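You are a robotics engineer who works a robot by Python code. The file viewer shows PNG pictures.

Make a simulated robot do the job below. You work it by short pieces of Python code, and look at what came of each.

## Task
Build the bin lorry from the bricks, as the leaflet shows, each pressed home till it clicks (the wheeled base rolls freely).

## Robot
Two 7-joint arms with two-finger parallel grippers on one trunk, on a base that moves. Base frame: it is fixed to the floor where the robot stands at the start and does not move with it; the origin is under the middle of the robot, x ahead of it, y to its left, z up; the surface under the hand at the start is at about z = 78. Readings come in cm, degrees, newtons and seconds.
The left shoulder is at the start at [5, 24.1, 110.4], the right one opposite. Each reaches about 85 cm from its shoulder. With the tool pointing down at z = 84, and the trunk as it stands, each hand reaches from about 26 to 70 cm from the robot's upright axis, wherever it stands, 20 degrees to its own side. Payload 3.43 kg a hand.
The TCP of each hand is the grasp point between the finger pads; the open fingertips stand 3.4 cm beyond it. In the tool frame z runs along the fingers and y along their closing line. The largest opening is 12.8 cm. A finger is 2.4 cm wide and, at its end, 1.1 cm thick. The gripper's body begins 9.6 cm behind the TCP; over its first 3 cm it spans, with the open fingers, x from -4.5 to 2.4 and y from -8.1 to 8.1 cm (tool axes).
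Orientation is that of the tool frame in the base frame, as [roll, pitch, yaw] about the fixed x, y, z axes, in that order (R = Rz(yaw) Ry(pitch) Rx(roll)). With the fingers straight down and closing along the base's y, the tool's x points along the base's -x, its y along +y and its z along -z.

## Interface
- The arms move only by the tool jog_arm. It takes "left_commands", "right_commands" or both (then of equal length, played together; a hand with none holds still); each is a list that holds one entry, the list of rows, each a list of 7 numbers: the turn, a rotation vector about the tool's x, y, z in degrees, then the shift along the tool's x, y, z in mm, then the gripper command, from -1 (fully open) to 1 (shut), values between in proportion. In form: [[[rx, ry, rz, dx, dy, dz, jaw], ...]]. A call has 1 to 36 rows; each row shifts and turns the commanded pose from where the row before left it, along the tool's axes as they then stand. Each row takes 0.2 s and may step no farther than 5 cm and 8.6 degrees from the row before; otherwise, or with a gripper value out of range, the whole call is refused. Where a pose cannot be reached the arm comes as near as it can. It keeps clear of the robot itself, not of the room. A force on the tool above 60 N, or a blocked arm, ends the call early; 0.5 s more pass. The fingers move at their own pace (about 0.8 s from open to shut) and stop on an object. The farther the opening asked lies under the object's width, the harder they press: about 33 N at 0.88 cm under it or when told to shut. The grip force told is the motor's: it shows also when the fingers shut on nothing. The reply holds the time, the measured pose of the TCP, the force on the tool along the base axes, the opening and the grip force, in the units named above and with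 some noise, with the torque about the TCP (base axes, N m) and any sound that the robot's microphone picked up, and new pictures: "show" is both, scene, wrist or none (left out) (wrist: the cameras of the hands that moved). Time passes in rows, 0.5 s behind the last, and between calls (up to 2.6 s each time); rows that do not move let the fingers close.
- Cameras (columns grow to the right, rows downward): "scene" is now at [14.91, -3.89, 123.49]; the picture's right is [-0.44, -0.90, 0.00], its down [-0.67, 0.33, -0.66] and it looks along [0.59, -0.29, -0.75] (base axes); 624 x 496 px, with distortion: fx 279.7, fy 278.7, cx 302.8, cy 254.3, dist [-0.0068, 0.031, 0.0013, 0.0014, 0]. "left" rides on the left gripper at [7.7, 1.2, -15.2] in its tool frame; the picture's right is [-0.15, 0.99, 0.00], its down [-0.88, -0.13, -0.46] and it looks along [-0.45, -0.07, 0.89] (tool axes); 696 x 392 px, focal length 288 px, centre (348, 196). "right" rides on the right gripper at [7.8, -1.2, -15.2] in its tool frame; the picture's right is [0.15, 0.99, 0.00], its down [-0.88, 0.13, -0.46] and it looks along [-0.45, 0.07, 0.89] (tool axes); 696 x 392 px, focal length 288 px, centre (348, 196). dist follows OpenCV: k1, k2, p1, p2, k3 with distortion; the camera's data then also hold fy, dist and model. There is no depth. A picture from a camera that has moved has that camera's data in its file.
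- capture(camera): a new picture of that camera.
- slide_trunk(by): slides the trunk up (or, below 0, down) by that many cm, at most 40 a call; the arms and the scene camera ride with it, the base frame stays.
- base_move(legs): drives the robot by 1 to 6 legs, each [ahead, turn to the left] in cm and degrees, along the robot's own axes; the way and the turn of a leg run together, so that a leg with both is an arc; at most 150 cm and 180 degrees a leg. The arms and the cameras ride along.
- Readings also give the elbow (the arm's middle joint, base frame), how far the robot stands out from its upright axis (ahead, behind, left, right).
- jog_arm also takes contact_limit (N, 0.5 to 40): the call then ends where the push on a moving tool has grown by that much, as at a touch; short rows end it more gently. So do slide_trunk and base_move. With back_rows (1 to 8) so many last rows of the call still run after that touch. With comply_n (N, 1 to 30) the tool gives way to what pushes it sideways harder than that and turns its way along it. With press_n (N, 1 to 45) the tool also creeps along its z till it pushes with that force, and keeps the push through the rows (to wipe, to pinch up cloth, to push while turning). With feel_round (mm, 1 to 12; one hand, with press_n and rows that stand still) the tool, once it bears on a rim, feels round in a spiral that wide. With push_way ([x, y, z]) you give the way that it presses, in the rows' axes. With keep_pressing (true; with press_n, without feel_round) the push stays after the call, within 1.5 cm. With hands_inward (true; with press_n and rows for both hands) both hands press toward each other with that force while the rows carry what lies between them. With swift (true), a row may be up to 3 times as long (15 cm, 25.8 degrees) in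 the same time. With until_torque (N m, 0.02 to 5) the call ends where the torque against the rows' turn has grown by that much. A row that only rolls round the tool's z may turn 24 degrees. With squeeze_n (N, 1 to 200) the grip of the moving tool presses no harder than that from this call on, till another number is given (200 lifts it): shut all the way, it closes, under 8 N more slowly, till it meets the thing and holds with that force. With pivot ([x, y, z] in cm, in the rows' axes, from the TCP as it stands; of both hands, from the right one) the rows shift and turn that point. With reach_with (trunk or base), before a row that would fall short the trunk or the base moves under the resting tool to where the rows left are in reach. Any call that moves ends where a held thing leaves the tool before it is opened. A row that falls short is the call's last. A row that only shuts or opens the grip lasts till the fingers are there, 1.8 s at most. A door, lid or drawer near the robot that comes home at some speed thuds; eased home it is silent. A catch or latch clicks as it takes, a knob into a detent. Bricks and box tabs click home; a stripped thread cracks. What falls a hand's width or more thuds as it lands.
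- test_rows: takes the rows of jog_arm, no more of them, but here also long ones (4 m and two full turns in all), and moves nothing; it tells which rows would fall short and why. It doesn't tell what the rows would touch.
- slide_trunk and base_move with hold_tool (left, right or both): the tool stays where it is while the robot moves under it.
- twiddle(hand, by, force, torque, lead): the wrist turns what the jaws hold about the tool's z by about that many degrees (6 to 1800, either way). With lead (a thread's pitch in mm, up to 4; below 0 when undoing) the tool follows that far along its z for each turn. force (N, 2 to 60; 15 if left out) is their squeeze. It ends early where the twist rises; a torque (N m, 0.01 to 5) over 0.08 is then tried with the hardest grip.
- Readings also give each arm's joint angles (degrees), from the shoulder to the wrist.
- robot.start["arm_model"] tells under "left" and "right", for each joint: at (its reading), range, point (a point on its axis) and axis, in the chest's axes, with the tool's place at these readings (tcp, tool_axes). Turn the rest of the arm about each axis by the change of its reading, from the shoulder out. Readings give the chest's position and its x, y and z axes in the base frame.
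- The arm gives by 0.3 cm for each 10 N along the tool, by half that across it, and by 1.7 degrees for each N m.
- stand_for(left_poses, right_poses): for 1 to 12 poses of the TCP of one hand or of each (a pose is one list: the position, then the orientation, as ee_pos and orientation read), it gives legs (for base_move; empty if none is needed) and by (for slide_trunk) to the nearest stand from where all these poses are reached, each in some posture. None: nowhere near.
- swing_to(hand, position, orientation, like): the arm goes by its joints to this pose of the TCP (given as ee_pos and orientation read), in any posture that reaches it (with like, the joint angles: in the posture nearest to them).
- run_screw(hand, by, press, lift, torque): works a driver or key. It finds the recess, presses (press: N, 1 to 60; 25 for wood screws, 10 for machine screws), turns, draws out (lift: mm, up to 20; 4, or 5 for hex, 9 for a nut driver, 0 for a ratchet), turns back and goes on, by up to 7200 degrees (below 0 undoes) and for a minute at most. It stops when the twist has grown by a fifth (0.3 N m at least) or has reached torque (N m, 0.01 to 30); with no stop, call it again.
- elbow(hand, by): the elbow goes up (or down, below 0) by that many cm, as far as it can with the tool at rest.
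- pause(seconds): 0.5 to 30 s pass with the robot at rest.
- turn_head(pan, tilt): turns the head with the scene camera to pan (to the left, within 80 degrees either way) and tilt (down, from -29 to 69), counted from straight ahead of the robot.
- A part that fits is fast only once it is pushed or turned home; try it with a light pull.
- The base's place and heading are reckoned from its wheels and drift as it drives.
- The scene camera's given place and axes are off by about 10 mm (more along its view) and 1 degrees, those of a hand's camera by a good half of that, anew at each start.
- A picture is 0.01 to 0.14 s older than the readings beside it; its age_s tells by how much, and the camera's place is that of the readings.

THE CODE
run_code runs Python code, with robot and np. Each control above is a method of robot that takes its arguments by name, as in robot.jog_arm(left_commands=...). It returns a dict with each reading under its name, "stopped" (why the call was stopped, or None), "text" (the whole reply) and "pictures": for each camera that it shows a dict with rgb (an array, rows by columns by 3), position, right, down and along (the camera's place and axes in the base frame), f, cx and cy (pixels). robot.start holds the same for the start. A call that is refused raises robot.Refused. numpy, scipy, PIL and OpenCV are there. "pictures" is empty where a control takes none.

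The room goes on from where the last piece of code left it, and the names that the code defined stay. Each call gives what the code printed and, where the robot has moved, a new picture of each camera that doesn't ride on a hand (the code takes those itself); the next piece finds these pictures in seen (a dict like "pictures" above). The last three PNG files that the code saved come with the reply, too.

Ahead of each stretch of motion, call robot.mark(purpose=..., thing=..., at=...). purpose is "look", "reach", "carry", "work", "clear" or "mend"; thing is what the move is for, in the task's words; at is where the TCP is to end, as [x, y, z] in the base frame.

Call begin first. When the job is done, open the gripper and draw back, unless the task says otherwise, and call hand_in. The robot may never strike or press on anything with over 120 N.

Request:
begin()

```text
The code runs in /workdir/runs/start0.
clock: 0.0
left_ee_pos: [43.98, 2.98, 113.84]
left_orientation: [-180.0, 0.1, -179.8]
left_force: [-0.7, 0.4, 0.3]
left_wrist_torque: [0.0, 0.01, 0.02]
left_gripper_width: 12.79
left_grasp_force: 0.2
left_joint angles: [126.1, 11.0, -92.1, 71.3, -57.3, 105.3, -115.8]
left_elbow: [29.76, 27.98, 128.5]
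right_ee_pos: [31.59, -30.7, 112.01]
right_orientation: [-180.0, 0.0, -180.0]
right_force: [-0.6, 0.4, -0.2]
right_wrist_torque: [0.02, -0.01, -0.03]
right_gripper_width: 12.8
right_grasp_force: 0.0
right_joint angles: [-5.7, 125.1, 38.4, 112.4, -45.3, 100.1, -139.2]
right_elbow: [8.53, -48.68, 128.63]
trunk travel left (down, up): [-27.5, 12.6]
robot x, y, heading: [0.04, 0.15, 0.1]
stands out: [48.5, 28.0, 34.2, 56.2]
chest position: [0.06, -0.06, 110.3]
chest axes: [[1.0, 0.0, 0.0], [0.0, 1.0, 0.0], [0.0, 0.0, 1.0]]
head pan, tilt: [-26.2, 48.8]
at 0 s; pictures: scene
```

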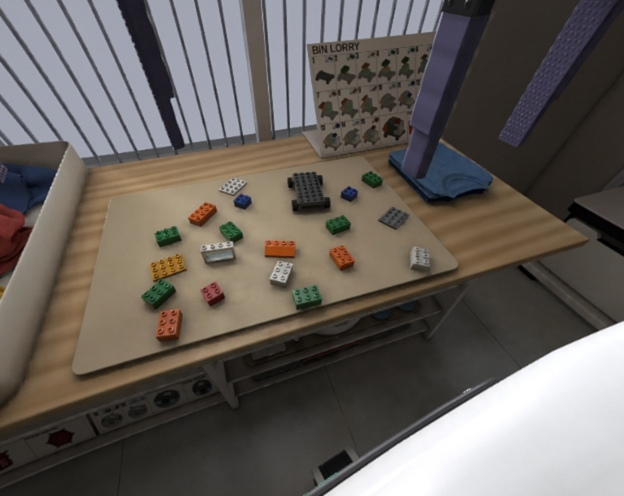

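```python
import cv2, json
from PIL import Image
print(robot.start.keys())
for k,v in robot.start.items():
    if k not in ('pictures','text'): print(k, v)
for c in ['scene','left','right']:
    r=robot.capture(camera=c)
    p=r['pictures'][c]
    print(c,{k:v for k,v in p.items() if k!='rgb'})
    im=Image.fromarray(p['rgb']); im=im.resize((im.width*2,im.height*2),Image.LANCZOS); im.save(f'{c}0.png')
```

```text
dict_keys(['stopped', 'text', 'clock', 'left_ee_pos', 'left_orientation', 'left_force', 'left_wrist_torque', 'left_gripper_width', 'left_grasp_force', 'left_joint angles', 'left_elbow', 'right_ee_pos', 'right_orientation', 'right_force', 'right_wrist_torque', 'right_gripper_width', 'right_grasp_force', 'right_joint angles', 'right_elbow', 'trunk travel left (down, up)', 'robot x, y, heading', 'stands out', 'chest position', 'chest axes', 'head pan, tilt', 'pictures', 'arm_model'])
stopped None
clock 0.0
left_ee_pos [43.98, 2.98, 113.84]
left_orientation [-180.0, 0.1, -179.8]
left_force [-0.7, 0.4, 0.3]
left_wrist_torque [0.0, 0.01, 0.02]
left_gripper_width 12.79
left_grasp_force 0.2
left_joint angles [126.1, 11.0, -92.1, 71.3, -57.3, 105.3, -115.8]
left_elbow [29.76, 27.98, 128.5]
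right_ee_pos [31.59, -30.7, 112.01]
right_orientation [-180.0, 0.0, -180.0]
right_force [-0.6, 0.4, -0.2]
right_wrist_torque [0.02, -0.01, -0.03]
right_gripper_width 12.8
right_grasp_force 0.0
right_joint angles [-5.7, 125.1, 38.4, 112.4, -45.3, 100.1, -139.2]
right_elbow [8.53, -48.68, 128.63]
trunk travel left (down, up) [-27.5, 12.6]
robot x, y, heading [0.04, 0.15, 0.1]
stands out [48.5, 28.0, 34.2, 56.2]
chest position [0.06, -0.06, 110.3]
chest axes [[1.0, 0.0, 0.0], [0.0, 1.0, 0.0], [0.0, 0.0, 1.0]]
head pan, tilt [-26.2, 48.8]
arm_model {'left': {'at': [126.12, 10.99, -92.1, 71.25, -57.31, 105.27, -115.82], 'range': [[-66.0, 170.0], [-23.0, 147.0], [-147.0, 147.0], [2.0, 144.0], [-164.0, 164.0], [-115.0, 115.0], [-172.0, 172.0]], 'point': [[5.0, 17.67, 0.0], [5.0, 24.11, 0.0], [12.37, 25.89, 5.38], [29.93, 28.06, 18.1], [35.36, 20.73, 21.68], [43.95, 3.03, 27.07], [43.96, 3.02, 21.57]], 'axis': [[0.0, -1.0, 0.0], [-0.5895, 0.0, 0.8078], [-0.793, -0.1907, -0.5787], [0.5834, 0.036, -0.8114], [-0.4211, 0.8677, -0.2643], [0.8996, 0.4368, 0.0006], [-0.0009, 0.0006, 1.0]], 'slides': [False, False, False, False, False, False, False], 'tcp': [43.98, 3.01, 3.47], 'tool_axes': [[-1.0, -0.0014, -0.0009], [-0.0014, 1.0, -0.0006], [0.0009, -0.0006, -1.0]]}, 'right': {'at': [-5.73, 125.11, 38.35, 112.44, -45.34, 100.13, -139.25], 'range': [[-66.0, 170.0], [-23.0, 147.0], [-147.0, 147.0], [2.0, 144.0], [-164.0, 164.0], [-115.0, 115.0], [-172.0, 172.0]], 'point': [[5.0, -17.68, 0.0], [5.0, -24.12, 0.0], [5.53, -31.72, 5.32], [8.44, -48.76, 18.59], [16.34, -43.84, 21.67], [31.56, -30.74, 25.26], [31.57, -30.74, 19.76]], 'axis': [[0.0, -1.0, 0.0], [-0.995, 0.0, 0.0998], [0.0574, -0.8181, 0.5723], [-0.5534, 0.451, 0.7002], [0.7461, 0.6421, 0.176], [-0.6523, 0.7579, 0.0001], [0.0001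, 0.0002, -1.0]], 'slides': [False, False, False, False, False, False, False], 'tcp': [31.57, -30.73, 1.66], 'tool_axes': [[-1.0, 0.0006, -0.0001], [0.0006, 1.0, 0.0002], [0.0001, 0.0002, -1.0]]}}
scene {'position': array([ 14.91,  -3.89, 123.49]), 'right': array([-0.4411, -0.8975,  0.    ]), 'down': array([-0.6749,  0.3317, -0.6592]), 'along': array([ 0.5916, -0.2907, -0.752 ]), 'f': 279.7, 'cx': 302.8, 'cy': 254.3, 'fy': 278.7, 'dist': array([-0.0068,  0.031 ,  0.0013,  0.0014,  0.    ]), 'model': 'radial', 'age_s': 0.041}
left {'position': array([ 36.12,   3.92, 129.12]), 'right': array([ 0.1453,  0.9894, -0.    ]), 'down': array([ 0.8802, -0.1292,  0.4567]), 'along': array([ 0.4519, -0.0663, -0.8896]), 'f': 287.8, 'cx': 348.0, 'cy': 196.0, 'age_s': 0.05}
right {'position': array([ 23.76, -31.94, 127.18]), 'right': array([-1.466e-01,  9.892e-01,  6.000e-04]), 'down': array([0.8808, 0.1302, 0.4554]), 'along': array([ 0.4504,  0.0672, -0.8903]), 'f': 287.8, 'cx': 348.0, 'cy': 196.0, 'age_s': 0.023}
at 0 s; pictures: scene0.png, left0.png, right0.png
```

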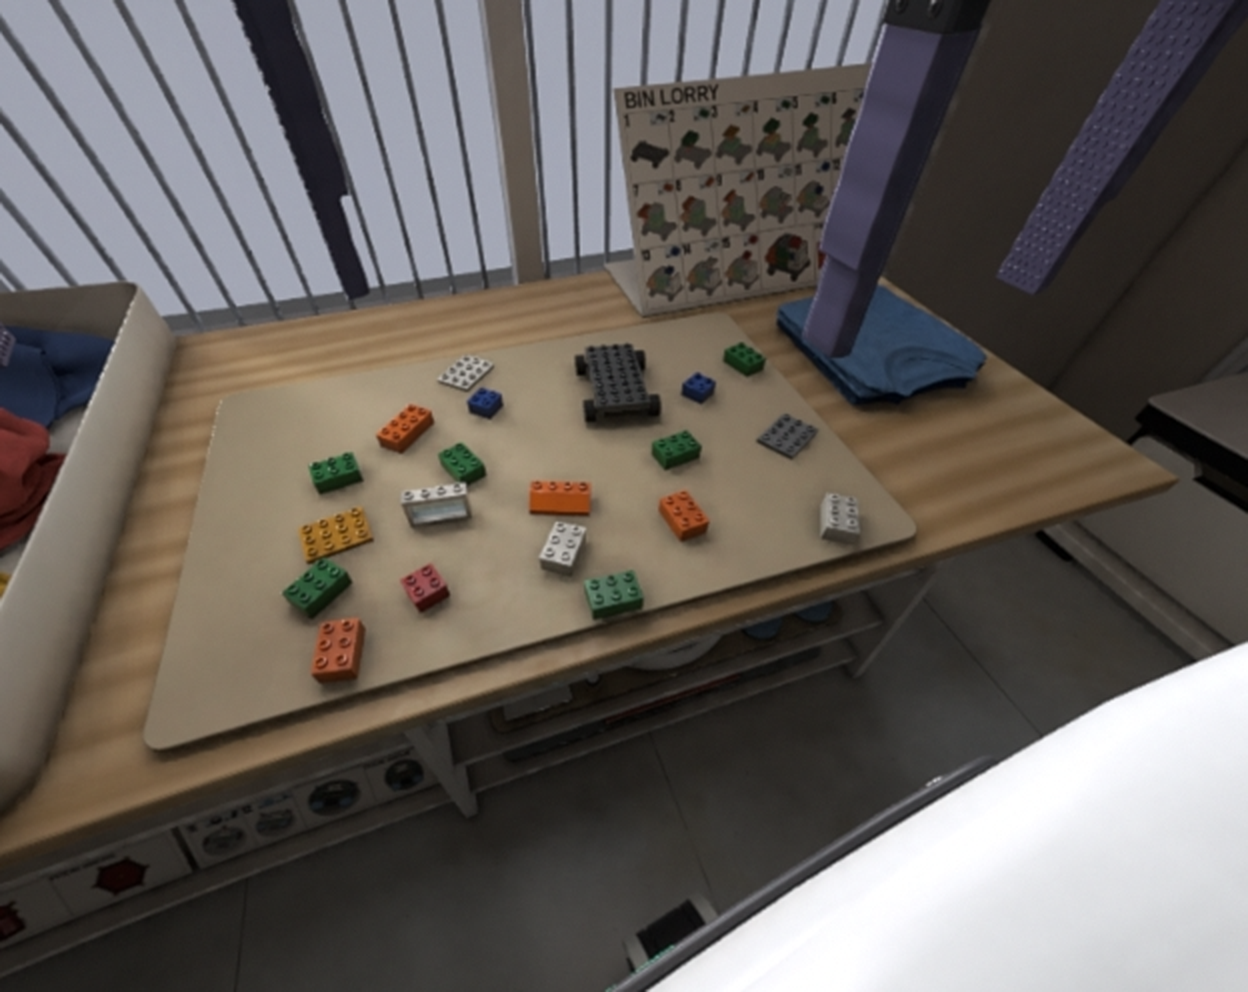

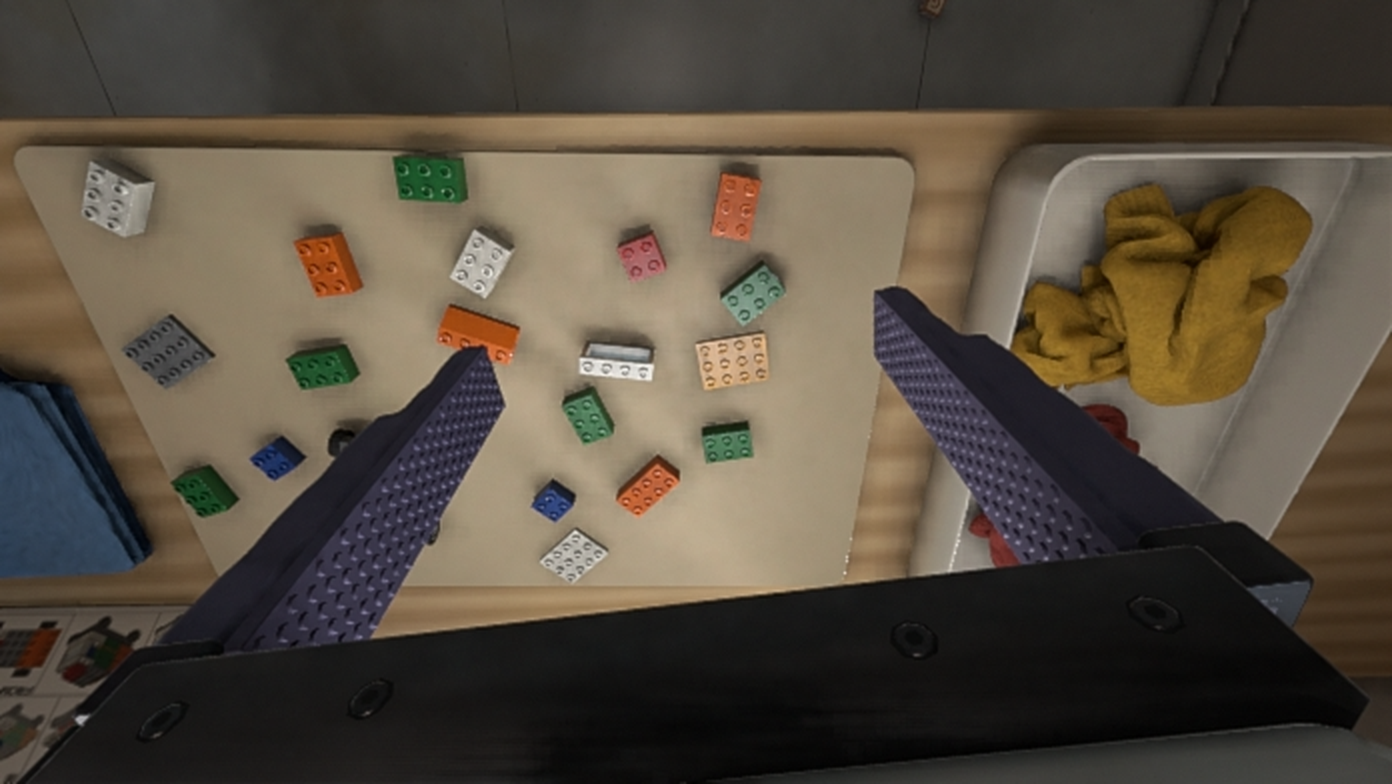

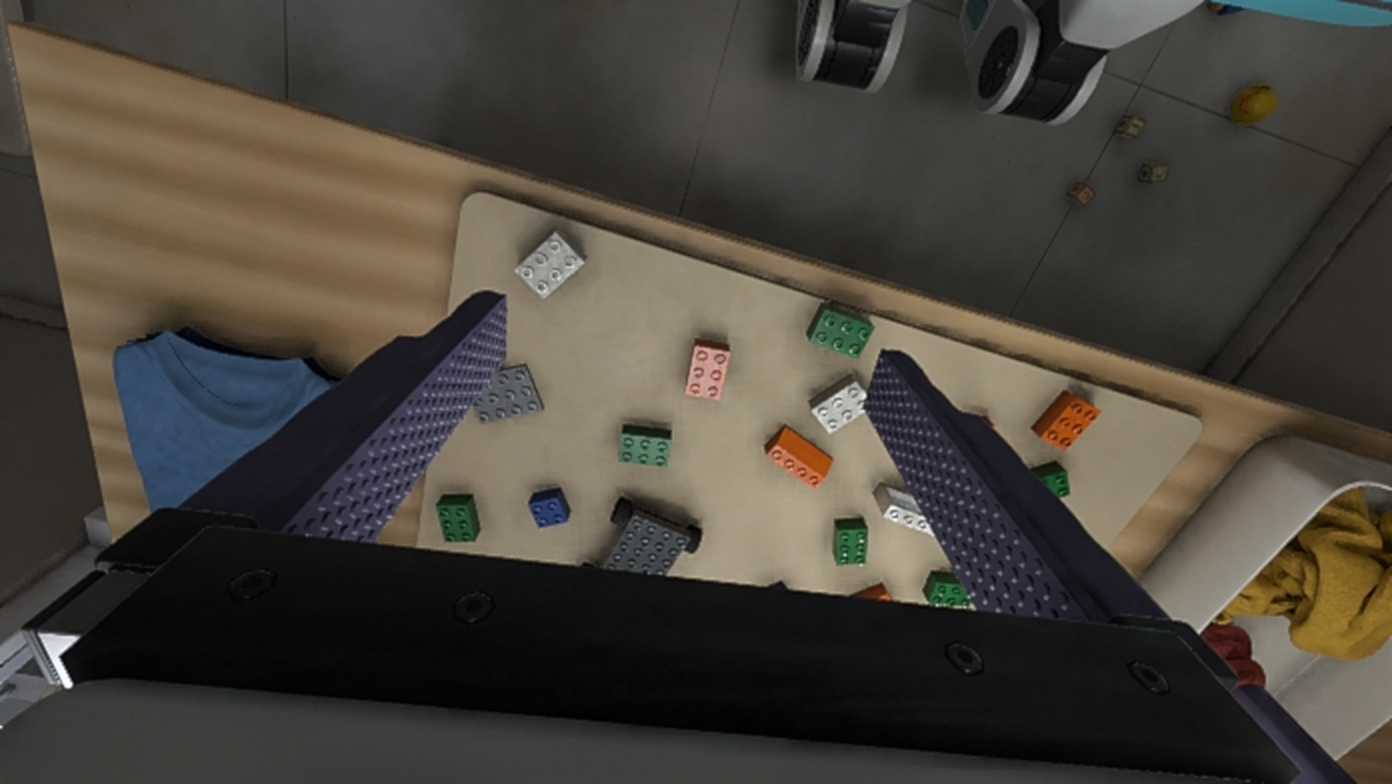

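```python
from scipy.spatial.transform import Rotation as Rot
def cap(c,n=1):
    ims=[]
    for i in range(n):
        p=robot.capture(camera=c)['pictures'][c]; ims.append(p['rgb'].astype(np.float32))
    p=dict(p); p['rgb']=np.clip(np.mean(ims,0),0,255).astype(np.uint8); return p
def Kof(p): return np.array([[p['f'],0,p['cx']],[0,p.get('fy',p['f']),p['cy']],[0,0,1.]])
def Rof(p): return np.array([p['right'],p['down'],p['along']],float)
def ray(p,uv):
    uv=np.array(uv,float).reshape(-1,1,2)
    n=cv2.undistortPoints(uv,Kof(p),np.array(p.get('dist',np.zeros(5)),float)).reshape(-1,2)
    d=np.c_[n,np.ones(len(n))]@Rof(p)
    return d
def hit(p,uv,z):
    d=ray(p,uv); t=(z-p['position'][2])/d[:,2]
    return np.array(p['position'])+d*t[:,None]
def proj(p,X):
    X=np.array(X,float).reshape(-1,3); c=(X-p['position'])@Rof(p).T
    uv,_=cv2.projectPoints(c.reshape(-1,1,3),np.zeros(3),np.zeros(3),Kof(p),np.array(p.get('dist',np.zeros(5)),float))
    return uv.reshape(-1,2)
def crop(p,box,s,name):
    rgb=p['rgb'] if isinstance(p,dict) else p
    im=Image.fromarray(rgb).crop(box); im=im.resize((int(im.width*s),int(im.height*s)),Image.LANCZOS); im.save(name)
np.set_printoptions(precision=2,suppress=True,linewidth=160)
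S0=cap('scene',6); L0=cap('left',4); R0=cap('right',4)
crop(S0,(295,25,455,165),8,'a.png')
print(hit(S0,[(322,157),(415,141),(302,133),(310,186),(75,375),(457,268),(362,157),(110,198),(587,241)],78))
crop(S0,(130,160,450,350),4,'b.png')
```

```text
[[ 84.46 -44.73  78.  ]
 [ 79.7  -77.64  78.  ]
 [101.79 -46.24  78.  ]
 [ 72.39 -34.34  78.  ]
 [ 43.93  21.31  78.  ]
 [ 33.27 -48.43  78.  ]
 [ 78.94 -55.91  78.  ]
 [ 90.77  15.24  78.  ]
 [ 26.75 -79.3   78.  ]]
at 0 s; pictures: a.png, b.png
```

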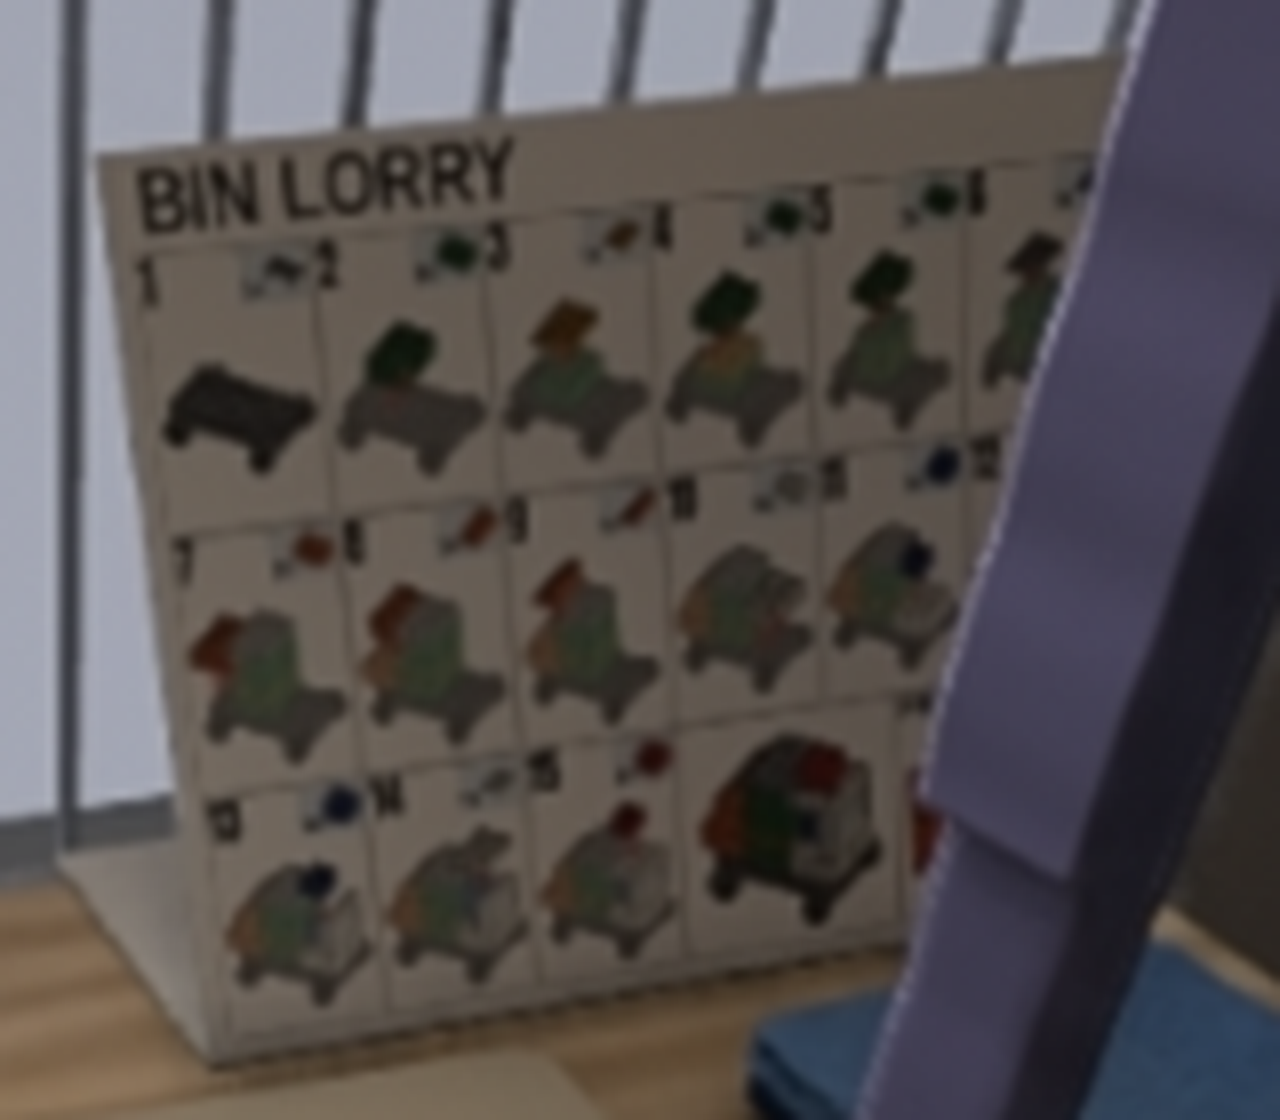

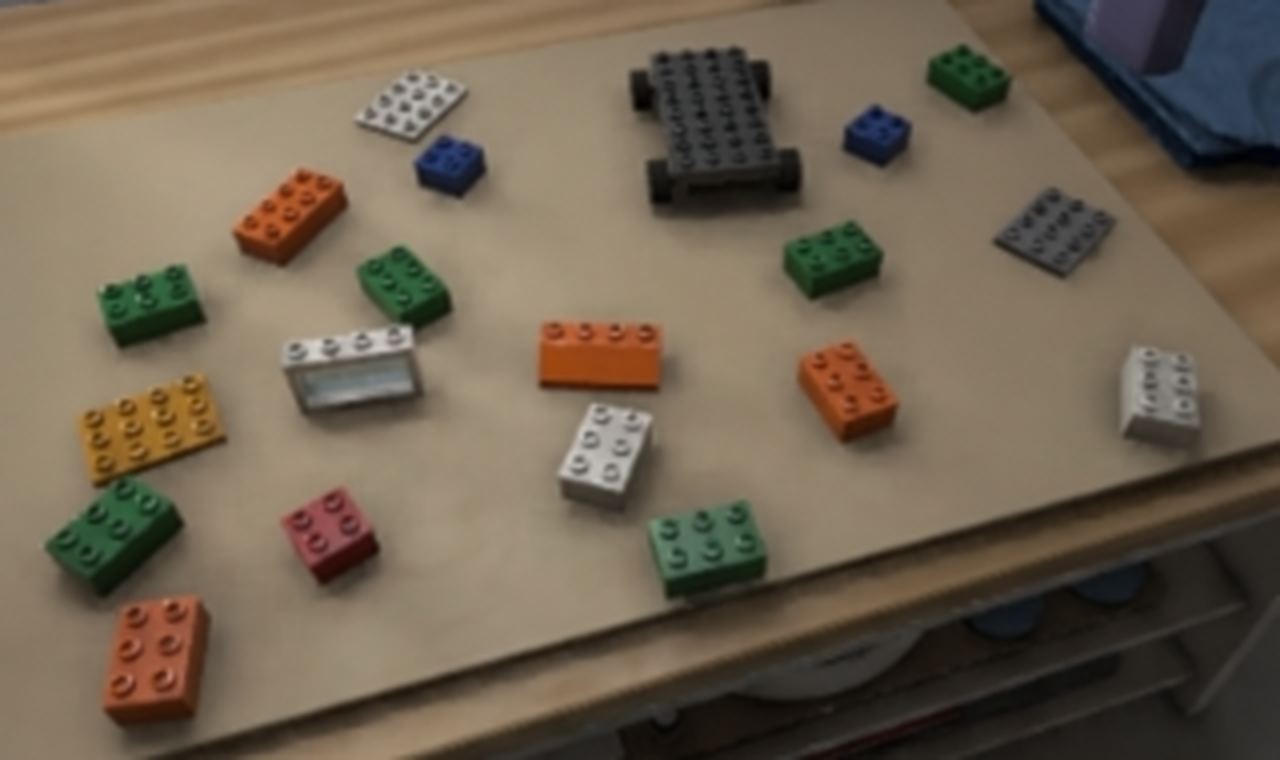

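```python
def tri(obs):
    A=np.zeros((3,3));b=np.zeros(3)
    for p,uv in obs:
        d=ray(p,uv)[0]; d/=np.linalg.norm(d); M=np.eye(3)-np.outer(d,d); A+=M; b+=M@p['position']
    X=np.linalg.solve(A,b)
    return X,[np.round(proj(p,X)[0]-uv,1) for p,uv in obs]
h=lambda *a:np.array(a)/2
pts={'whiteA':[(S0,h(841,513)),(L0,h(108,198)),(R0,h(548,264))],
'orangeA':[(S0,h(683,509)),(L0,h(322,266)),(R0,h(707,373))],
'greenA':[(S0,h(612,589)),(L0,h(425,178)),(R0,h(841,334))],
'greenB':[(S0,h(676,444)),(L0,h(316,371)),(R0,h(644,451))],
'greenC':[(S0,h(745,353)),(L0,h(198,492)),(R0,h(456,523))],
'blueA':[(S0,h(699,382)),(L0,h(273,462)),(R0,h(547,513))],
'greenD':[(S0,h(461,458)),(L0,h(587,418)),(R0,h(851,547))],
'orangeB':[(S0,h(337,644)),(L0,h(737,209)),(R0,h(1072,423))],
'whiteB':[(S0,h(563,542)),(L0,h(479,264))],
'red':[(S0,h(422,582)),(L0,h(642,258))],
'greenE':[(S0,h(315,582)),(L0,h(753,295))],
'yellow':[(S0,h(335,532)),(L0,h(733,362))],
'greenF':[(S0,h(333,467)),(L0,h(728,447))],
'orange4':[(S0,h(404,422)),(L0,h(648,489))],
'blueB':[(S0,h(485,398)),(L0,h(552,503))],
'wplate':[(S0,h(466,371)),(L0,h(574,556))],
'gplate':[(S0,h(787,433)),(L0,h(167,352))],
'window':[(S0,h(434,492)),(L0,h(617,367))],
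'slope':[(S0,h(560,486)),(R0,h(795,466))],
}
P0={}
for k,o in pts.items():
    X,e=tri(o); P0[k]=X; print(k,X,e, 'r=%.1f'%np.hypot(*X[:2]))
print('base',hit(S0,[h(586,346),h(631,344),h(649,402),h(595,405)],81))
print('mat',hit(L0,[h(15,146),h(914,158),h(845,585)],78), hit(R0,[h(468,187),h(1205,417)],78))
print('table edge',hit(R0,[h(10,22),h(1392,425)],78))
print('wheels',hit(R0,[h(840,92),h(1050,122)],7))
crop(R0,(340,0,696,200),3.5,'a.png')
crop(S0,(0,260,624,496),2,'b.png')
```

```text
whiteA [ 36.78 -41.35  82.4 ] [array([ 5. , -2.7]), array([7.3, 1.4]), array([ 2.2, -0.8])] r=55.3
orangeA [ 44.2  -27.61  82.25] [array([ 3.7, -2.5]), array([4.8, 1. ]), array([ 1.8, -1.5])] r=52.1
greenA [ 38.99 -17.06  82.07] [array([ 3.6, -2.3]), array([4.1, 2. ]), array([ 2.2, -2.1])] r=42.6
greenB [ 52.99 -32.17  82.17] [array([ 3.6, -3. ]), array([ 5.2, -0.2]), array([ 1.5, -1.3])] r=62.0
greenC [ 63.83 -49.37  82.51] [array([ 4.1, -2.6]), array([ 5.3, -0. ]), array([ 2.4, -1.1])] r=80.7
blueA [ 61.71 -40.8   82.01] [array([ 3.5, -2.7]), array([ 4.8, -0.4]), array([ 1.6, -1.1])] r=74.0
greenD [61.82 -9.9  81.48] [array([ 2.4, -1.8]), array([2.4, 0.9]), array([ 1.1, -1.9])] r=62.6
orangeB [44.68  6.15 81.38] [array([ 0.8, -1.5]), array([1. , 0.8]), array([ 0.6, -1.7])] r=45.1
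whiteB [ 45.4  -14.84  82.59] [array([ 1.8, -2. ]), array([ 2.7, -1.5])] r=47.8
red [47.   -1.84 82.14] [array([ 1.5, -1.3]), array([ 1.8, -1. ])] r=47.0
greenE [51.66  6.83 81.55] [array([ 1.5, -1.1]), array([ 1.6, -0.8])] r=52.1
yellow [58.15  4.51 80.32] [array([ 1.7, -1.3]), array([ 1.9, -1. ])] r=58.3
greenF [66.58  3.03 81.41] [array([ 1.8, -1.5]), array([ 2.2, -1.2])] r=66.6
orange4 [69.91 -5.49 82.07] [array([ 1.5, -1.5]), array([ 2.1, -1.3])] r=70.1
blueB [ 70.   -15.28  82.23] [array([ 1.6, -1.9]), array([ 2.5, -1.7])] r=71.7
wplate [ 78.19 -15.2   81.05] [array([ 1.6, -2. ]), array([ 2.5, -1.9])] r=79.7
gplate [ 48.81 -43.64  82.66] [array([ 2.4, -3.1]), array([ 5.4, -2.4])] r=65.5
window [55.59 -5.54 83.83] [array([ 1.3, -1.2]), array([ 1.7, -1. ])] r=55.9
slope [ 54.04 -17.65  80.27] [array([-0.2, -0.3]), array([-0.1, -0.4])] r=56.9
base [[ 76.   -30.93  81.  ]
 [ 73.73 -36.65  81.  ]
 [ 61.52 -32.66  81.  ]
 [ 63.89 -26.53  81.  ]]
mat [[ 31.59 -51.76  78.  ]
 [ 43.21  21.08  78.  ]
 [ 90.58  14.09  78.  ]] [[ 32.86 -49.27  78.  ]
 [ 44.06  21.63  78.  ]]
table edge [[ 26.21 -81.6   78.  ]
 [ 42.19  40.44  78.  ]]
wheels [[18.93 -5.63  7.  ]
 [18.   34.98  7.  ]]
at 0 s; pictures: a.png, b.png
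```

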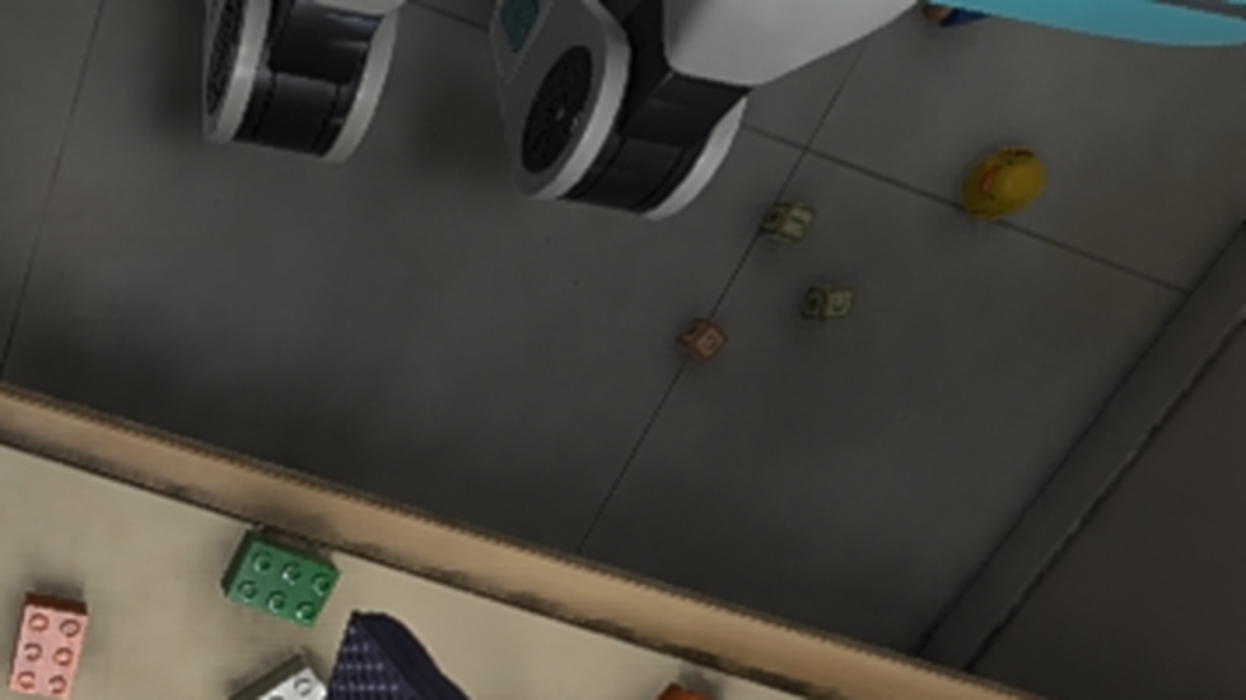

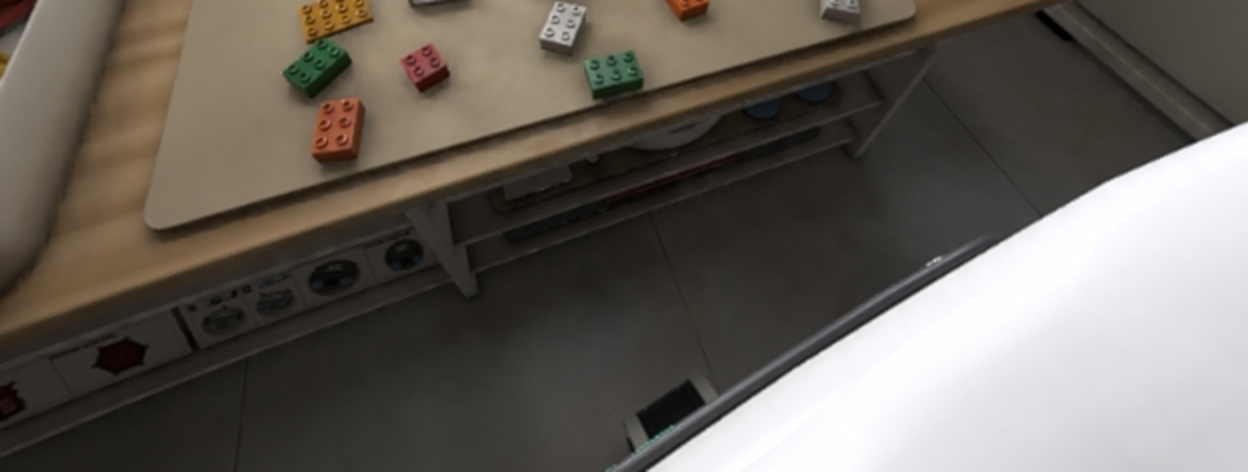

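```python
print(tri([(S0,(333,457)),(R0,(420,43))]))
print(tri([(S0,(333,457)),(R0,(512,57))]))
print('shelf feet',hit(S0,[(236,408),(428,338),(0,478)],0))
for z in (20,30,40,50,60,70,78,90,100,110):
    print(z,hit(R0,[(420,44),(512,59),(556,24),(605,2),(650,10),(690,12)],z).round(1).tolist())
r=robot.stand_for(right_poses=[[80,-16,81,180,0,180],[66,-52,82,180,0,180],[37,-43,82,180,0,180],[69,-32,92,180,0,180]])
print(r['text'])
crop(S0,(280,420,420,496),6,'a.png')
```

```text
(array([ 19.2 , -13.55,  41.77]), [array([-1.4, -1.8]), array([-0., -2.])])
(array([19.12, -8.65, 80.92]), [array([-11.1, -18. ]), array([  3.7, -17.6])])
shelf feet [[ 51.02   7.85   0.  ]
 [ 40.01 -80.88   0.  ]
 [ 67.79  82.33   0.  ]]
20 [[18.9, -8.6, 20.0], [18.7, 23.2, 20.0], [7.0, 33.0, 20.0], [-0.8, 45.3, 20.0], [-0.9, 60.5, 20.0], [-2.3, 73.3, 20.0]]
30 [[19.3, -10.8, 30.0], [19.2, 18.0, 30.0], [8.5, 27.0, 30.0], [1.5, 38.1, 30.0], [1.4, 51.9, 30.0], [0.1, 63.5, 30.0]]
40 [[19.8, -13.0, 40.0], [19.6, 12.9, 40.0], [10.1, 20.9, 40.0], [3.8, 30.9, 40.0], [3.7, 43.2, 40.0], [2.6, 53.7, 40.0]]
50 [[20.2, -15.2, 50.0], [20.1, 7.7, 50.0], [11.7, 14.8, 50.0], [6.1, 23.7, 50.0], [6.0, 34.6, 50.0], [5.0, 43.8, 50.0]]
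60 [[20.7, -17.3, 60.0], [20.6, 2.6, 60.0], [13.2, 8.8, 60.0], [8.4, 16.5, 60.0], [8.3, 26.0, 60.0], [7.4, 34.0, 60.0]]
70 [[21.2, -19.5, 70.0], [21.1, -2.5, 70.0], [14.8, 2.7, 70.0], [10.7, 9.3, 70.0], [10.6, 17.4, 70.0], [9.9, 24.2, 70.0]]
78 [[21.5, -21.2, 78.0], [21.4, -6.7, 78.0], [16.1, -2.1, 78.0], [12.5, 3.5, 78.0], [12.4, 10.5, 78.0], [11.8, 16.4, 78.0]]
90 [[22.1, -23.9, 90.0], [22.0, -12.8, 90.0], [17.9, -9.4, 90.0], [15.2, -5.1, 90.0], [15.2, 0.1, 90.0], [14.7, 4.6, 90.0]]
100 [[22.5, -26.0, 100.0], [22.5, -18.0, 100.0], [19.5, -15.5, 100.0], [17.5, -12.3, 100.0], [17.5, -8.5, 100.0], [17.2, -5.3, 100.0]]
110 [[23.0, -28.2, 110.0], [22.9, -23.1, 110.0], [21.1, -21.5, 110.0], [19.8, -19.6, 110.0], [19.8, -17.1, 110.0], [19.6, -15.1, 110.0]]
legs: [[15.0, 0.0], [0.0, 30.0]]
by: 0.0
at 0 s; pictures: scene, a.png
```

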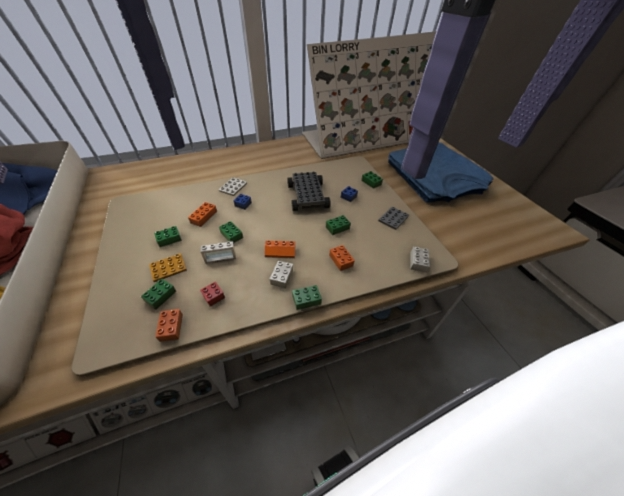

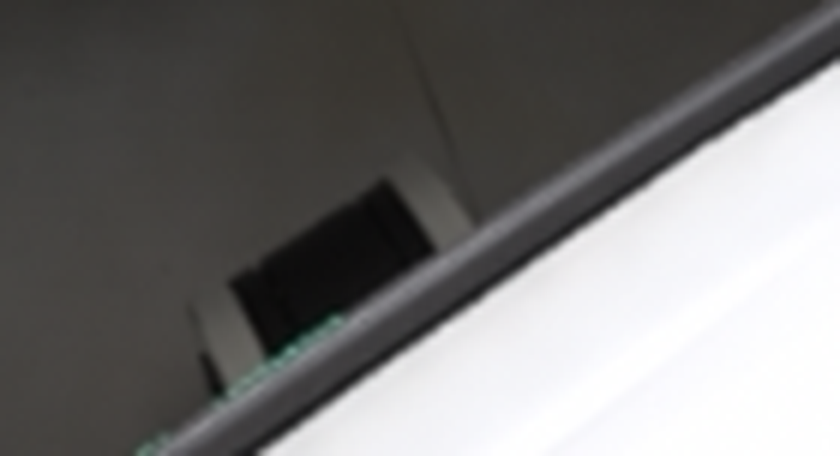

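```python
print('final pic',tri([(S0,h(787,255)),(L0,h(96,652))]))
n_t=np.array([0.9915,-0.130,0]); v_t=np.array([0.130,0.9915,0])
BL=hit(S0,[(322,157.5)],78.5)[0]; BR=hit(S0,[(407,144)],78.5)[0]; print(BL,BR,(BR-BL)/np.linalg.norm(BR-BL))
e=(BR-BL)/np.linalg.norm(BR-BL)
def hitplane(p,uv,P,n):
    d=ray(p,uv); t=((np.array(P)-p['position'])@n)/(d@n); return p['position']+d*t[:,None]
TL=hitplane(S0,[(307.3,44.3)],BL,e)[0]; print('TL',TL,np.linalg.norm(TL-BL))
up=(TL-BL)/np.linalg.norm(TL-BL); nl=np.cross(e,up); print(up,nl)
for uv in [(313,57),(334.5,54.5),(355.5,52),(376,49.6),(396,47.5),(415.5,45.5),(319.5,125),(316.5,92),(323,154)]:
    X=hitplane(S0,[uv],BL,nl)[0]; print(uv,(X-BL)@e,(X-BL)@up)
crop(L0,(0,290,120,392),8,'a.png')

AM=robot.start['arm_model']
def fk(hand,q,full=False):
    m=AM[hand]; R=np.eye(3); t=np.zeros(3); pts=[];axs=[]
    for i in range(7):
        a=np.array(m['axis'][i]);a=a/np.linalg.norm(a);p=np.array(m['point'][i])
        pts.append(R@p+t);axs.append(R@a)
        Ri=Rot.from_rotvec(a*np.radians(q[i]-m['at'][i])).as_matrix()
        t=t+R@(p-Ri@p); R=R@Ri
    P=R@np.array(m['tcp'])+t; Rt=R@np.array(m['tool_axes']).T
    return (P,Rt,np.array(pts),np.array(axs)) if full else (P,Rt)
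m=AM['right'];pp=np.array(m['point'])
print(np.linalg.norm(pp[3]-pp[1]),np.linalg.norm(pp[5]-pp[3]),np.linalg.norm(pp[5]-m['tcp']))
for q4 in (2,10,20,30,60,144):
    q=np.array(m['at']);q[3]=q4;_,_,ps,_=fk('right',q,True);print(q4,np.linalg.norm(ps[5]-ps[1]))
```

```text
final pic (array([ 78.72, -66.17,  86.37]), [array([ 2.2, -3.8]), array([ 6.5, -4.4])])
[ 83.44 -44.14  78.5 ] [ 78.56 -73.13  78.5 ] [-0.17 -0.99  0.  ]
TL [ 99.69 -46.87 103.55] 29.980644132469045
[ 0.54 -0.09  0.84] [-0.82  0.14  0.55]
(313, 57) 1.1886521894913222 26.88476433142708
(334.5, 54.5) 7.638710287033891 27.011490844755393
(355.5, 52) 14.111198206613105 27.13755087764447
(376, 49.6) 20.590660091758256 27.23599943349037
(396, 47.5) 27.061103362747527 27.25361877463728
(415.5, 45.5) 33.51263329439635 27.235795806790364
(319.5, 125) 0.5511579957001228 9.2705054380856
(316.5, 92) 0.9271032707895507 18.12501776978919
(323, 154) 0.4655650089965884 0.9684900482388847
31.057226212268212 30.06233024900099 23.600004237287756
2 61.04883457487728
10 61.105175957789
20 60.75718168402847
30 59.94691429442168
60 54.821492635320396
144 22.673996153745893
at 0 s; pictures: a.png
```

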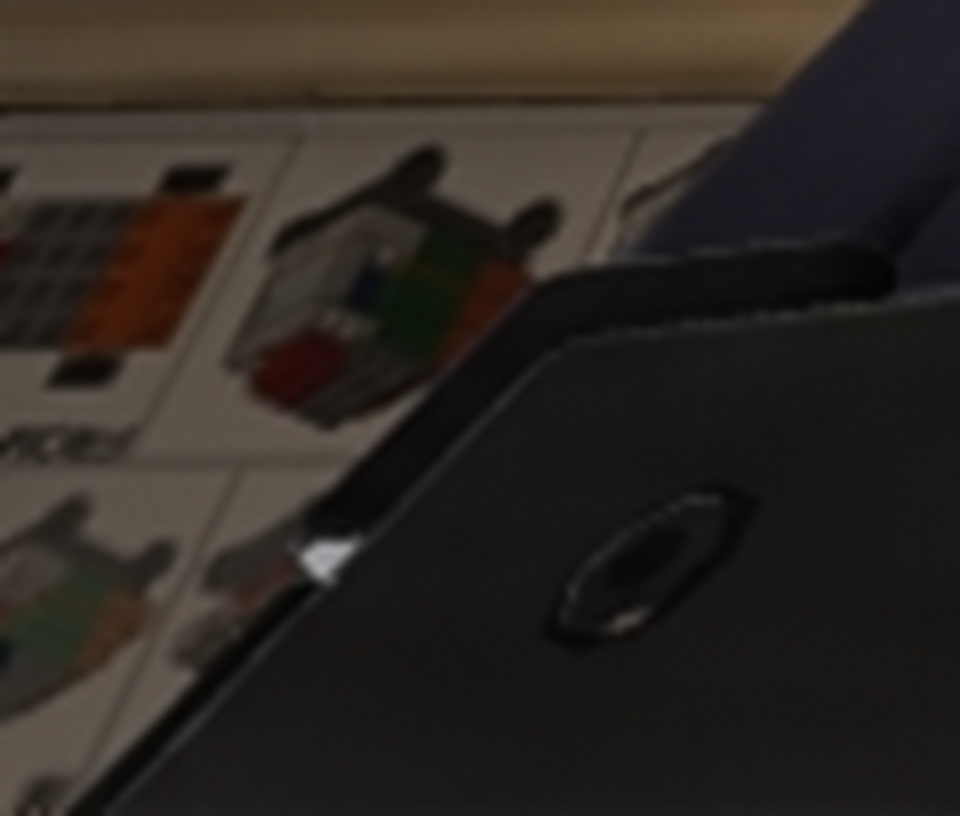

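```python
robot.mark(purpose='reach',thing='the bricks and the leaflet (drive up to the table)',at=[50.2,-28.6,112])
r=robot.base_move(legs=[[17,3]])
print(r['text'])
S1=cap('scene',6); L1=cap('left',4); R1=cap('right',4)
for n,p in (('a',S1),('b',L1),('c',R1)): crop(p,(0,0,p['rgb'].shape[1],p['rgb'].shape[0]),2,n+'.png')
```

```text
clock: 1.8
left_ee_pos: [60.96, 5.5, 113.81]
left_orientation: [180.0, 0.0, -177.1]
left_force: [-0.4, 0.4, 0.4]
left_wrist_torque: [-0.06, 0.01, -0.01]
left_gripper_width: 12.79
left_grasp_force: 0.1
left_joint angles: [126.1, 11.0, -92.1, 71.3, -57.3, 105.3, -115.8]
left_elbow: [45.75, 30.01, 128.43]
right_ee_pos: [50.01, -28.78, 112.1]
right_orientation: [180.0, -0.1, -177.3]
right_force: [-0.3, 0.6, 1.1]
right_wrist_torque: [0.04, 0.01, -0.01]
right_gripper_width: 12.8
right_grasp_force: 0.0
right_joint angles: [-5.7, 125.1, 38.4, 112.5, -45.3, 100.1, -139.2]
right_elbow: [27.89, -47.69, 129.15]
trunk travel left (down, up): [-27.5, 12.6]
robot x, y, heading: [17.1, 0.4, 2.5]
stands out: [48.5, 28.0, 34.2, 56.2]
chest position: [17.08, 0.5, 110.38]
chest axes: [[0.9989, 0.0479, -0.0002], [-0.0479, 0.9989, 0.0], [0.0002, 0.0, 1.0]]
head pan, tilt: [-26.2, 48.8]
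at 2 s; pictures: scene, a.png, b.png, c.png
```

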